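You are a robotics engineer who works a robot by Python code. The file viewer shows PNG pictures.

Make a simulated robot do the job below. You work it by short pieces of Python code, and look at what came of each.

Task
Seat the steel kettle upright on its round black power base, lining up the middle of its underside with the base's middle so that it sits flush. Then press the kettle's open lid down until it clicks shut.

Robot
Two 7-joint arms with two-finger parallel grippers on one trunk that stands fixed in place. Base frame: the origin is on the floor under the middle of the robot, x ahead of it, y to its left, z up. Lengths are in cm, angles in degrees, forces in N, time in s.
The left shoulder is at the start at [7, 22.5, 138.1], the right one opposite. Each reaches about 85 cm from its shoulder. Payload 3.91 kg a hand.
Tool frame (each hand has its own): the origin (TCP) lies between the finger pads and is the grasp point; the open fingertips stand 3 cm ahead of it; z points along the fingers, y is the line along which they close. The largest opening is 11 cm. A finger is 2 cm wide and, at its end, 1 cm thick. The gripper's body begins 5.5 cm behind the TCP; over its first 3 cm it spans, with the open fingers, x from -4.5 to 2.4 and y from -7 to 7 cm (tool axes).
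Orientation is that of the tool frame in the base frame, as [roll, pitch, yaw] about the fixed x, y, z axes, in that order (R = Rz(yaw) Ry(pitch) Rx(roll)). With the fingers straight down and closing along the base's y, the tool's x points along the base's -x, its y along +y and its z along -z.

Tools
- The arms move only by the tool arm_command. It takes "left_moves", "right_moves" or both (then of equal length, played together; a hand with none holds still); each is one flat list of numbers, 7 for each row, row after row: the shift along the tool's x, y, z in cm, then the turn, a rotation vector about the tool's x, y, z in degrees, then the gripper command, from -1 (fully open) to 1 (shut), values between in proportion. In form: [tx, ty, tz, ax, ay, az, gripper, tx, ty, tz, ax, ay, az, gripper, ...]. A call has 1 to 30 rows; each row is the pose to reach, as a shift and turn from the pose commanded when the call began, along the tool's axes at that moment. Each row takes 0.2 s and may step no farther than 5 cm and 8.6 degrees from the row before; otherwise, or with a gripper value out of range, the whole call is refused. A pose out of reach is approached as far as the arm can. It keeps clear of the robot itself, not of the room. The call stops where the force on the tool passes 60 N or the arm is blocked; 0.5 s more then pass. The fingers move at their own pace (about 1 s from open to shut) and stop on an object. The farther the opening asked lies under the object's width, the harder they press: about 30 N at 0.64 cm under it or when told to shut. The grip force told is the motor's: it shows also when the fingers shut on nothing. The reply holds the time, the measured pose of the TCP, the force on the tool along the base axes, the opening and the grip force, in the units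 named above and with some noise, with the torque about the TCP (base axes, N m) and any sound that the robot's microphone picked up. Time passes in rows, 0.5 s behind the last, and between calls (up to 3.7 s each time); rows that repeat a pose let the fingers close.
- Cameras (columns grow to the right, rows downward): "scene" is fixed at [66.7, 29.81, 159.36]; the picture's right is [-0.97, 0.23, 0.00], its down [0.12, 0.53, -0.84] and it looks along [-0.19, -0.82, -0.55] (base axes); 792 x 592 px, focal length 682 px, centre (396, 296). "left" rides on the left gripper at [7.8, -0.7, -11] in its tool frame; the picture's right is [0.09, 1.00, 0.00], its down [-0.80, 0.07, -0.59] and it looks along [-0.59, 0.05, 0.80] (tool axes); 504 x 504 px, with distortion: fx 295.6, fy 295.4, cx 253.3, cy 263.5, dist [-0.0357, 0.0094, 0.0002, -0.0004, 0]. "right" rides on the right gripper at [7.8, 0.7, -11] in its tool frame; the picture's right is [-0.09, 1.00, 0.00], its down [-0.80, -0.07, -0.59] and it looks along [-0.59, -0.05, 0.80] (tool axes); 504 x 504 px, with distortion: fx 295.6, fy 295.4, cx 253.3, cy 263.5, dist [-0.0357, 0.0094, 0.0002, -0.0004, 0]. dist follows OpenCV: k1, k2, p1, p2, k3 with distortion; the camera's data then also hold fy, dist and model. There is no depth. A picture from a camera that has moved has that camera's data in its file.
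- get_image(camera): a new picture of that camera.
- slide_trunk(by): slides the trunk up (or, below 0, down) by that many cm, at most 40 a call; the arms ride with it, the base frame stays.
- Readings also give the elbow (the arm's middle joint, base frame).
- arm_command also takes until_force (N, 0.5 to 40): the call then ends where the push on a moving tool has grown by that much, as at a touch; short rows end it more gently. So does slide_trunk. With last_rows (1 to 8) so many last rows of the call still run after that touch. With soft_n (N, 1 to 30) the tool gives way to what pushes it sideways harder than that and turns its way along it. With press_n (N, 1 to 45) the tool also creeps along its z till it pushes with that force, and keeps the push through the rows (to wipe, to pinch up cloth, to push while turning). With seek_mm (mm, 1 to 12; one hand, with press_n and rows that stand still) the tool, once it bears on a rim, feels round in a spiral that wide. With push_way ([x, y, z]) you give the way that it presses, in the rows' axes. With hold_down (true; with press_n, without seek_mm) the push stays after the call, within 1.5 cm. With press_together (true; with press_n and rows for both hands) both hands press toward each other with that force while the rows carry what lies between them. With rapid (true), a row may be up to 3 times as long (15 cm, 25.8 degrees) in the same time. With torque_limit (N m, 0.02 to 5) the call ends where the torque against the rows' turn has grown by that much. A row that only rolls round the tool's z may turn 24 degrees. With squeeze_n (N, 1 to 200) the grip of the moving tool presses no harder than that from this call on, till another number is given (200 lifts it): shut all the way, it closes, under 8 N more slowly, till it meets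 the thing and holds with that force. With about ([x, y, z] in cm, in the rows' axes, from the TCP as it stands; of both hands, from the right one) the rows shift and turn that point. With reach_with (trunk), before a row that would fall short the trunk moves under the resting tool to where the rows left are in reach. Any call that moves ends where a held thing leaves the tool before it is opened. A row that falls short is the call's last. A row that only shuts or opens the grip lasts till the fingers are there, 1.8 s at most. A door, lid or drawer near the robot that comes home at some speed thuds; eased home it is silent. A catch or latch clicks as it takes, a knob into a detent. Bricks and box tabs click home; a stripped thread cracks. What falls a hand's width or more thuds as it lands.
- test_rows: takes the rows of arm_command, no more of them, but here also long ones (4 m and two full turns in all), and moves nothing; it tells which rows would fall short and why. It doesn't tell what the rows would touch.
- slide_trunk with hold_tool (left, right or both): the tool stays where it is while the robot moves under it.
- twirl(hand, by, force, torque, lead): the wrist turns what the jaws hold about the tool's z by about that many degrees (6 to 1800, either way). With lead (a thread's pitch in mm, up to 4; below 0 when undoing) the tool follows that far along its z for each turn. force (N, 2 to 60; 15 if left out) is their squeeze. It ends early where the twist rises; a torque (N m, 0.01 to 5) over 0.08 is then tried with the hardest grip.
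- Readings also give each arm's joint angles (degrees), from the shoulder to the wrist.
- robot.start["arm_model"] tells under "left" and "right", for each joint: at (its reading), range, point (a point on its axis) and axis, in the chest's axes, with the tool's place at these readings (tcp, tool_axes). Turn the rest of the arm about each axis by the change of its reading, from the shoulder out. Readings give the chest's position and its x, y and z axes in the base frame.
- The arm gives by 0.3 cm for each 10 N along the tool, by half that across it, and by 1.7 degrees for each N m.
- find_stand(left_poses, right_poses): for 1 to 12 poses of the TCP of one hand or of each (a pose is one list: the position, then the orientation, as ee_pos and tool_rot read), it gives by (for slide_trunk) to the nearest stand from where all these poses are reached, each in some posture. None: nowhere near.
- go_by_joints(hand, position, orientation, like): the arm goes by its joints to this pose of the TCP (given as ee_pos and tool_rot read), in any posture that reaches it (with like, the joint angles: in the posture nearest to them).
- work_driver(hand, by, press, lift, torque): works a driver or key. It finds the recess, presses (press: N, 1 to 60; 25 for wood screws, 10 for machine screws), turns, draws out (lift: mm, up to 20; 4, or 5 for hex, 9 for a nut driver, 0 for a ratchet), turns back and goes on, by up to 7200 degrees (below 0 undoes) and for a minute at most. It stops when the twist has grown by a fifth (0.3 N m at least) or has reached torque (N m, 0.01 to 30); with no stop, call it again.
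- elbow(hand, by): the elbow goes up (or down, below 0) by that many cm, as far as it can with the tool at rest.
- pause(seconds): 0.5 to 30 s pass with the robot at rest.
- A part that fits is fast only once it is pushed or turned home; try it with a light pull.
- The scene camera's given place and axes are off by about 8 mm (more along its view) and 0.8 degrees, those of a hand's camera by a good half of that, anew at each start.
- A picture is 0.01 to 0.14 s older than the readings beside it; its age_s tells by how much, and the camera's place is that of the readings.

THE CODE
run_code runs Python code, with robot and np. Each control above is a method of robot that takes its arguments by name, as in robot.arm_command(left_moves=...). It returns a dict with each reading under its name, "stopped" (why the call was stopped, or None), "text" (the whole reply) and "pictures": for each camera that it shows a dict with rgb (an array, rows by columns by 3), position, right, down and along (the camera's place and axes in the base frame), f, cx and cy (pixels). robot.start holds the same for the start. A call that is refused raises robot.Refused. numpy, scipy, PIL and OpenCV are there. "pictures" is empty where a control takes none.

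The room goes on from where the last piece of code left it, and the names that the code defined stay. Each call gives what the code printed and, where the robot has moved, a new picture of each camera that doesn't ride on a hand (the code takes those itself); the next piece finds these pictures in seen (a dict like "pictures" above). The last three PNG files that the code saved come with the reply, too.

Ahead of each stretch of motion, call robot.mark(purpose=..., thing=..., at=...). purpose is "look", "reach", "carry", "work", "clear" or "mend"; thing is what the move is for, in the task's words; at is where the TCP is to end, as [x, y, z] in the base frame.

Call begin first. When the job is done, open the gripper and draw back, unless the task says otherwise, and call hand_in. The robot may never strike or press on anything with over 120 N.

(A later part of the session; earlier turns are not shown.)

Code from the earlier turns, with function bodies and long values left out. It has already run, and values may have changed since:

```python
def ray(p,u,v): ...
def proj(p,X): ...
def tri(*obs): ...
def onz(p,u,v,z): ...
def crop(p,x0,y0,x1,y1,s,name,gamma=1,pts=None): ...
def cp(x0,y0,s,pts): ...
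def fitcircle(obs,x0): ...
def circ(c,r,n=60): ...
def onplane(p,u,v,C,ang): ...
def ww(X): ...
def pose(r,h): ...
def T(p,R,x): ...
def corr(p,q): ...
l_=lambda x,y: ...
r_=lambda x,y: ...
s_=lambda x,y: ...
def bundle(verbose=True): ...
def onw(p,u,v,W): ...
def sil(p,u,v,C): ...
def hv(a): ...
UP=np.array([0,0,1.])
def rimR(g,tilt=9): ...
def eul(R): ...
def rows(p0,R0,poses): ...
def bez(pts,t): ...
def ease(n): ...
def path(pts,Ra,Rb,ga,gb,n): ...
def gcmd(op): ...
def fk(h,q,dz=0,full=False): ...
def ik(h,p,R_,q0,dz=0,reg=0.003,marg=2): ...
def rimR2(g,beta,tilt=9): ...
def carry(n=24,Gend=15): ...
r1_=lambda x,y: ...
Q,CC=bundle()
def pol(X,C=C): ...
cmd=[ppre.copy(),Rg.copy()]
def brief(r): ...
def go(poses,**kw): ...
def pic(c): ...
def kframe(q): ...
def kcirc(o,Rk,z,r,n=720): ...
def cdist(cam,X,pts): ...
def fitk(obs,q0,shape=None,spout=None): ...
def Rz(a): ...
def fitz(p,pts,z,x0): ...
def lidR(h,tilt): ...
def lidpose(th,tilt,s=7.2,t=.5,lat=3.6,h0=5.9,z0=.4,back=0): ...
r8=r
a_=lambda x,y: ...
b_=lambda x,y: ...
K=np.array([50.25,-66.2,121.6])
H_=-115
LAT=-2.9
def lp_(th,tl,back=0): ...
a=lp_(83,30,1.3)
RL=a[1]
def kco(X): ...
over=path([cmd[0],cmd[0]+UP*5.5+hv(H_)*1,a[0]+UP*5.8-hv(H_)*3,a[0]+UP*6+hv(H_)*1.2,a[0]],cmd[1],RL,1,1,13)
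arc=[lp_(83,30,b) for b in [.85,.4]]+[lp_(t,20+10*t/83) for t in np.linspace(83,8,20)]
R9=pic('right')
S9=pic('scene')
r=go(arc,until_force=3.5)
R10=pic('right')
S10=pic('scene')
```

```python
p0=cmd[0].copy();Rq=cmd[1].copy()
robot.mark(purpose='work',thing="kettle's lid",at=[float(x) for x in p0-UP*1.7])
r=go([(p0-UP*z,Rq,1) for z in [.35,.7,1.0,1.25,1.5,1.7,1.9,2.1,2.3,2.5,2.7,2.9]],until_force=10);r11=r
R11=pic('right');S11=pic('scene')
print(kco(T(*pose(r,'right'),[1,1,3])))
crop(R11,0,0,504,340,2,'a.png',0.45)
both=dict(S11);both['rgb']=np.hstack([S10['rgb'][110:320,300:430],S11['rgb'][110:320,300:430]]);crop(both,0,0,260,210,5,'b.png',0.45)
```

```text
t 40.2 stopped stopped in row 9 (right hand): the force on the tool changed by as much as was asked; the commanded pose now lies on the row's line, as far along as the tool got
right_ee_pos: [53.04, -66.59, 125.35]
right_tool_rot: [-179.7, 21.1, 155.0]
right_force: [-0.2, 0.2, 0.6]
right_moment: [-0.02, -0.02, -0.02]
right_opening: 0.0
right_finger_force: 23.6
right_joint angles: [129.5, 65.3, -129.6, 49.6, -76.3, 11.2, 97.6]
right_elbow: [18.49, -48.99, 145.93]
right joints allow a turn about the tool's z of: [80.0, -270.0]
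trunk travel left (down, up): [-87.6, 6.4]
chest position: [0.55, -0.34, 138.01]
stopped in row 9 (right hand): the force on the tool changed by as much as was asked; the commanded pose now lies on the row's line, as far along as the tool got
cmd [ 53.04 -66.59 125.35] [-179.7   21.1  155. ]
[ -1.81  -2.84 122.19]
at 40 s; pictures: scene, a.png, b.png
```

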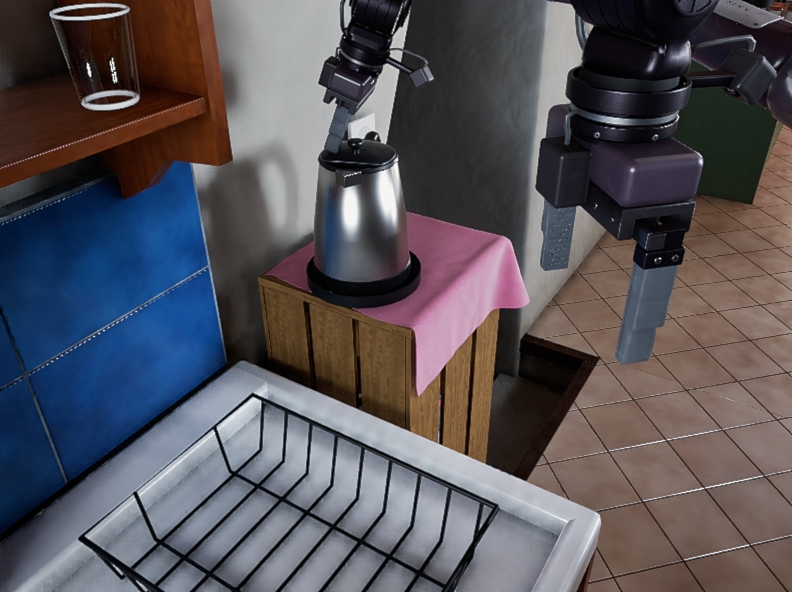

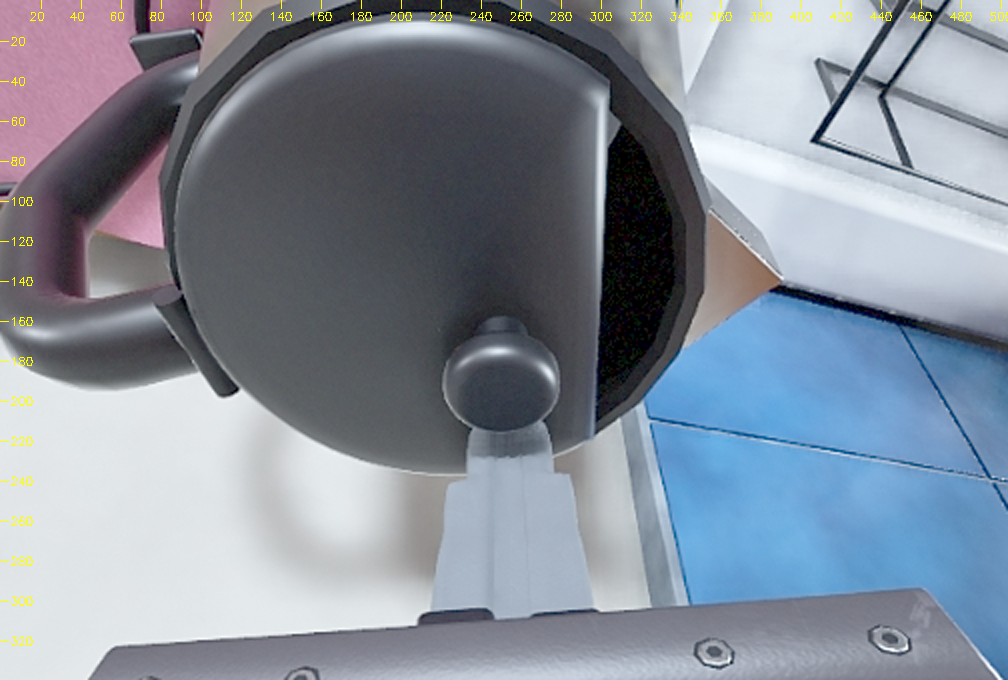

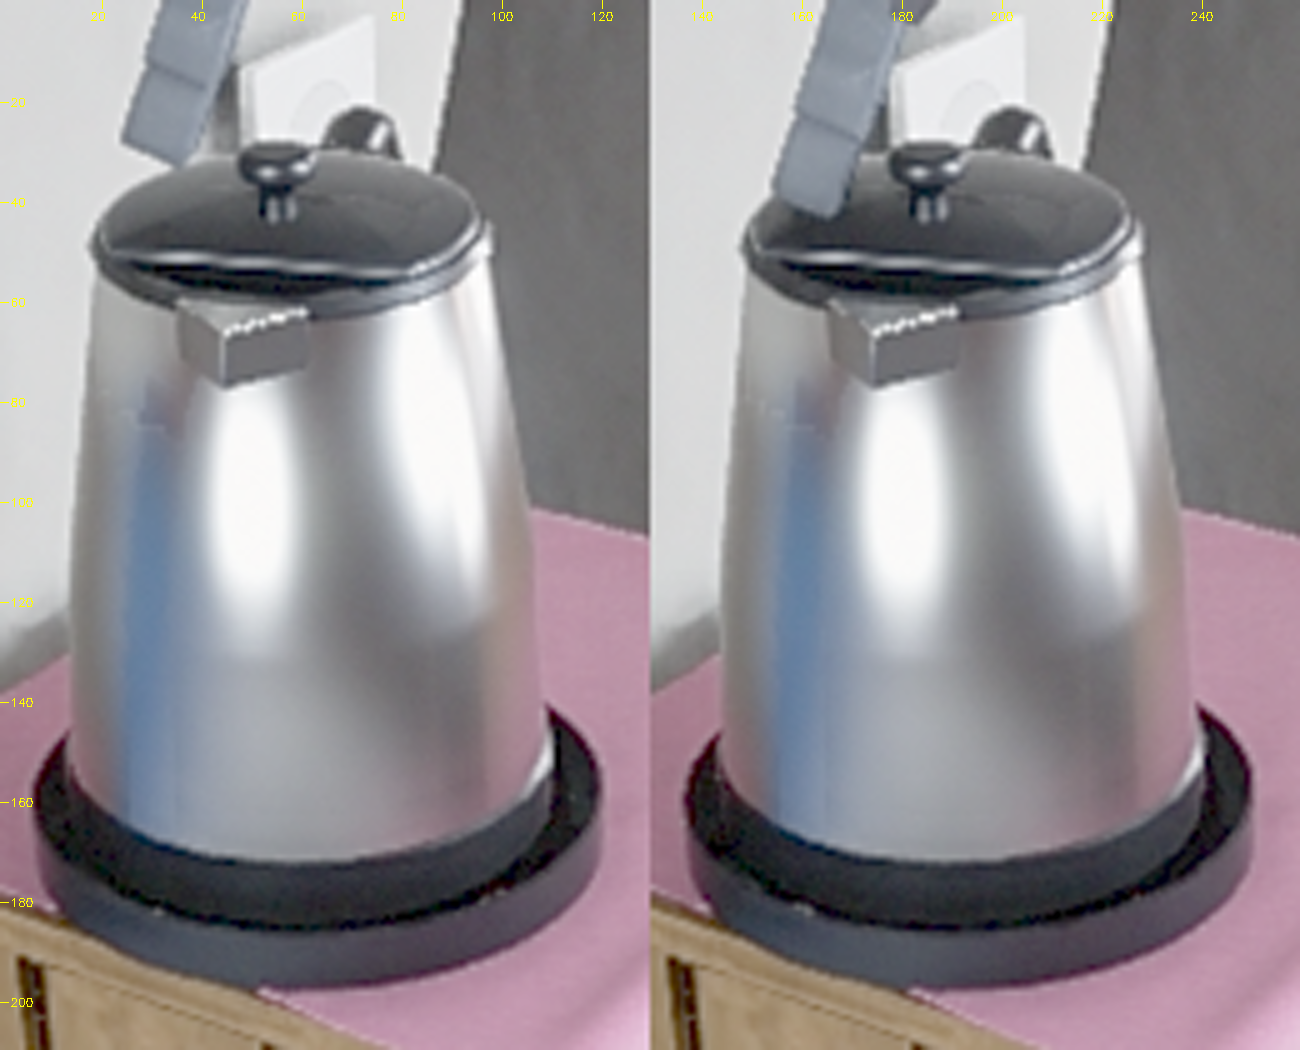

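```python
R11c,S11c=corr(R11,Q[2]),corr(S11,Q[0])
f_=lambda x,y:(S11c,*cp(170,110,5,[(x,y)])[0]);g_=lambda x,y:(R11c,*cp(0,0,2,[(x,y)])[0])
print('lid corners',tri(g_(609,85),f_(1068,277)),tri(g_(595,438),f_(765,255)),'spout top',tri(g_(783,282),f_(873,332)))
p0=cmd[0].copy();Rq=cmd[1].copy()
pe=np.array([50,-47,133.]);Re=lidR(H_+10,36)
back=path([p0,p0+UP*7,p0+UP*8+np.array([-1,6,0]),pe],Rq,Re,1,1,13)
back=[(p_,R_,float(1-2*np.clip((i-3)/6,0,1))) for i,(p_,R_,_) in enumerate(back)]
print(robot.test_rows(right_moves=rows(p0,Rq,back))['text'])
for p_,R_,g in back: print(p_,kco(T(p_,R_,[1,0,3])),g)
```

```text
lid corners (array([ 47.41, -61.47, 121.83]), [0.09, 0.09]) (array([ 55.57, -65.14, 121.84]), [0.05, 0.05]) spout top (array([ 53.31, -59.55, 121.45]), [0.06, 0.06])
every row is in reach
[ 53.04 -66.57 126.  ] [ -0.83  -2.86 122.84] 1.0
[ 53.02 -66.46 127.03] [ -0.93  -2.83 123.88] 1.0
[ 52.96 -66.13 128.25] [ -1.22  -2.71 125.1 ] 1.0
[ 52.86 -65.47 129.5 ] [ -1.78  -2.4  126.36] 1.0
[ 52.68 -64.4  130.63] [ -2.69  -1.87 127.5 ] 0.6666666666666667
[ 52.44 -62.85 131.56] [ -4.01  -1.07 128.44] 0.33333333333333337
[ 52.12 -60.82 132.24] [ -5.73  -0.01 129.14] 0.0
[ 51.74 -58.39 132.69] [ -7.8    1.28 129.61] -0.33333333333333326
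[ 51.32 -55.68 132.94] [-10.09   2.72 129.87] -0.6666666666666667
[ 50.89 -52.92 133.05] [-12.44   4.21 129.99] -1.0
[ 50.5  -50.35 133.06] [-14.62   5.59 130.02] -1.0
[ 50.19 -48.28 133.03] [-16.38   6.71 130.01] -1.0
[ 50. -47. 133.] [-17.46   7.4  129.99] -1.0
at 40 s; pictures: scene
```

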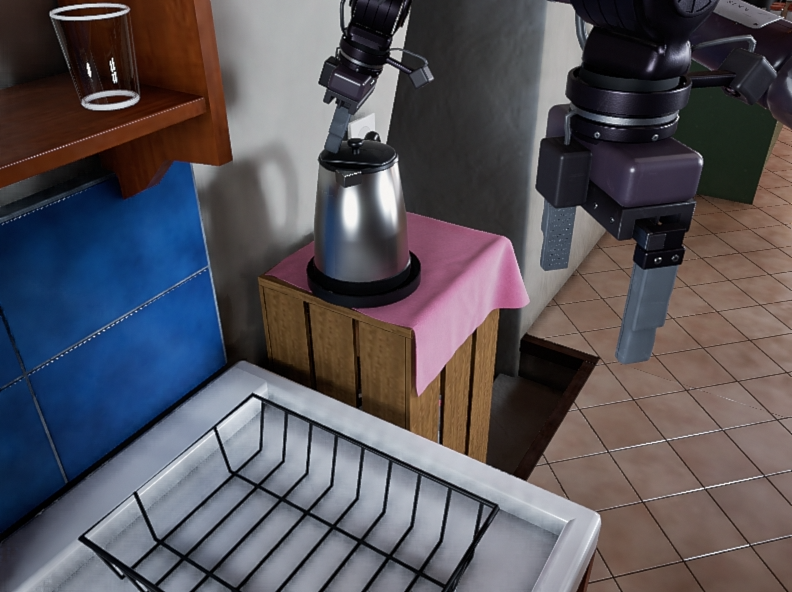

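```python
robot.mark(purpose='clear',thing="kettle's lid",at=[float(x) for x in pe])
r=go(back)
R12=pic('right');S12=pic('scene')
crop(R12,0,0,504,340,2,'a.png',0.5);crop(S12,290,110,440,320,5,'b.png',0.5)
```

```text
t 43.9 stopped None
right_ee_pos: [50.04, -47.14, 133.13]
right_tool_rot: [179.9, 35.8, 164.8]
right_force: [0.5, -0.1, -0.8]
right_moment: [0.0, 0.01, -0.02]
right_opening: 10.97
right_finger_force: 0.1
right_joint angles: [159.0, 81.8, -131.2, 105.4, -84.9, -5.8, 124.5]
right_elbow: [10.23, -52.05, 143.11]
right joints allow a turn about the tool's z of: [40.0, -290.0]
trunk travel left (down, up): [-87.6, 6.4]
chest position: [0.43, -0.34, 138.06]
cmd [ 50. -47. 133.] [180.  36. 165.]
at 44 s; pictures: scene, a.png, b.png
```

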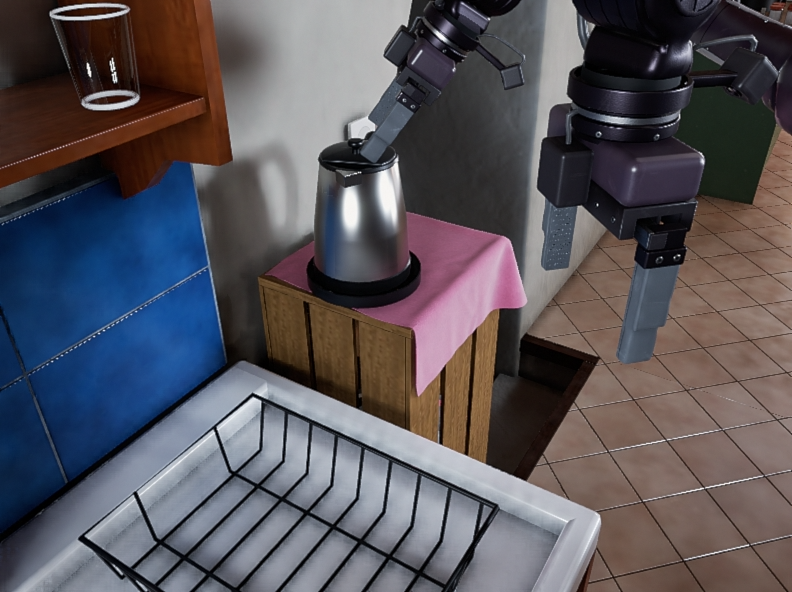

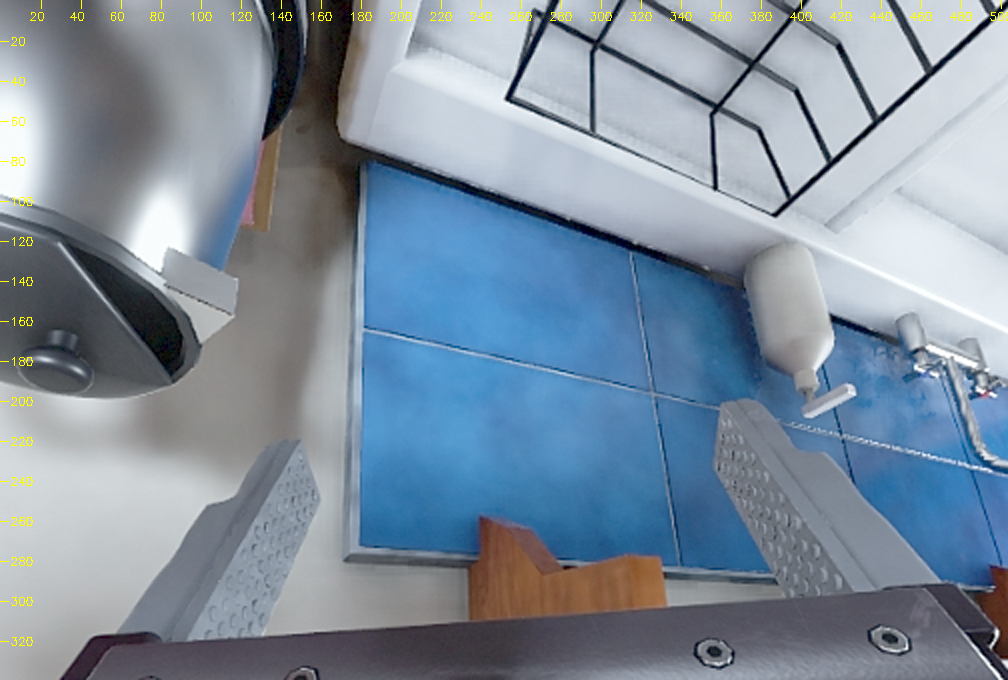

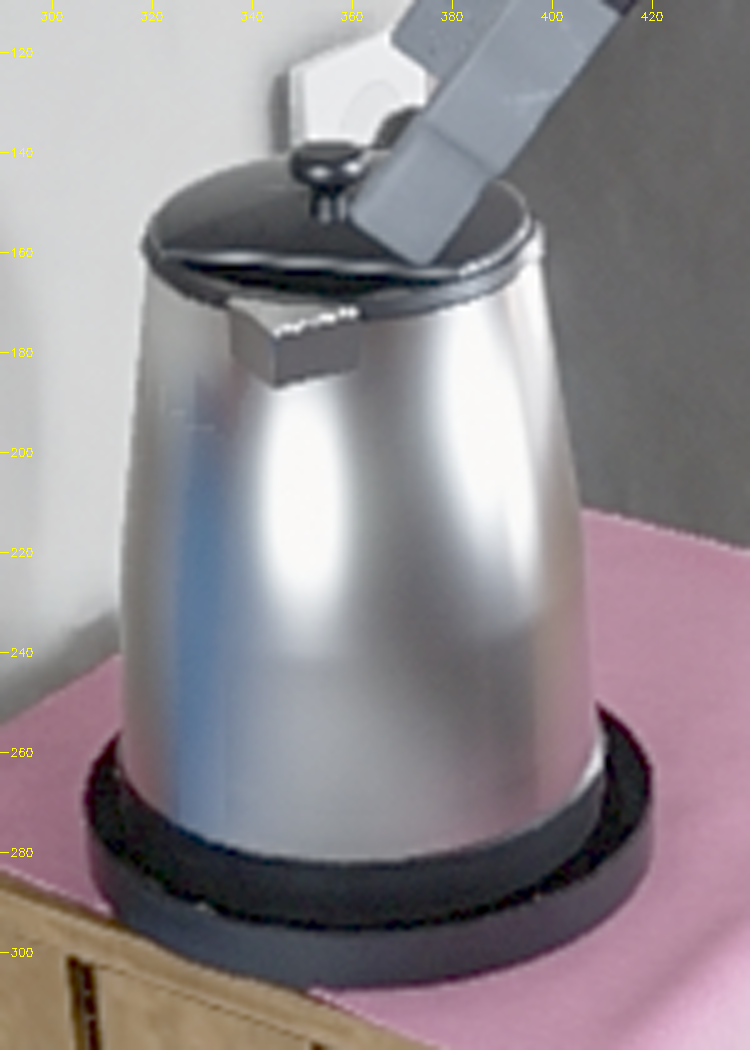

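Request:
hand_in()

```text
Handed in.
```

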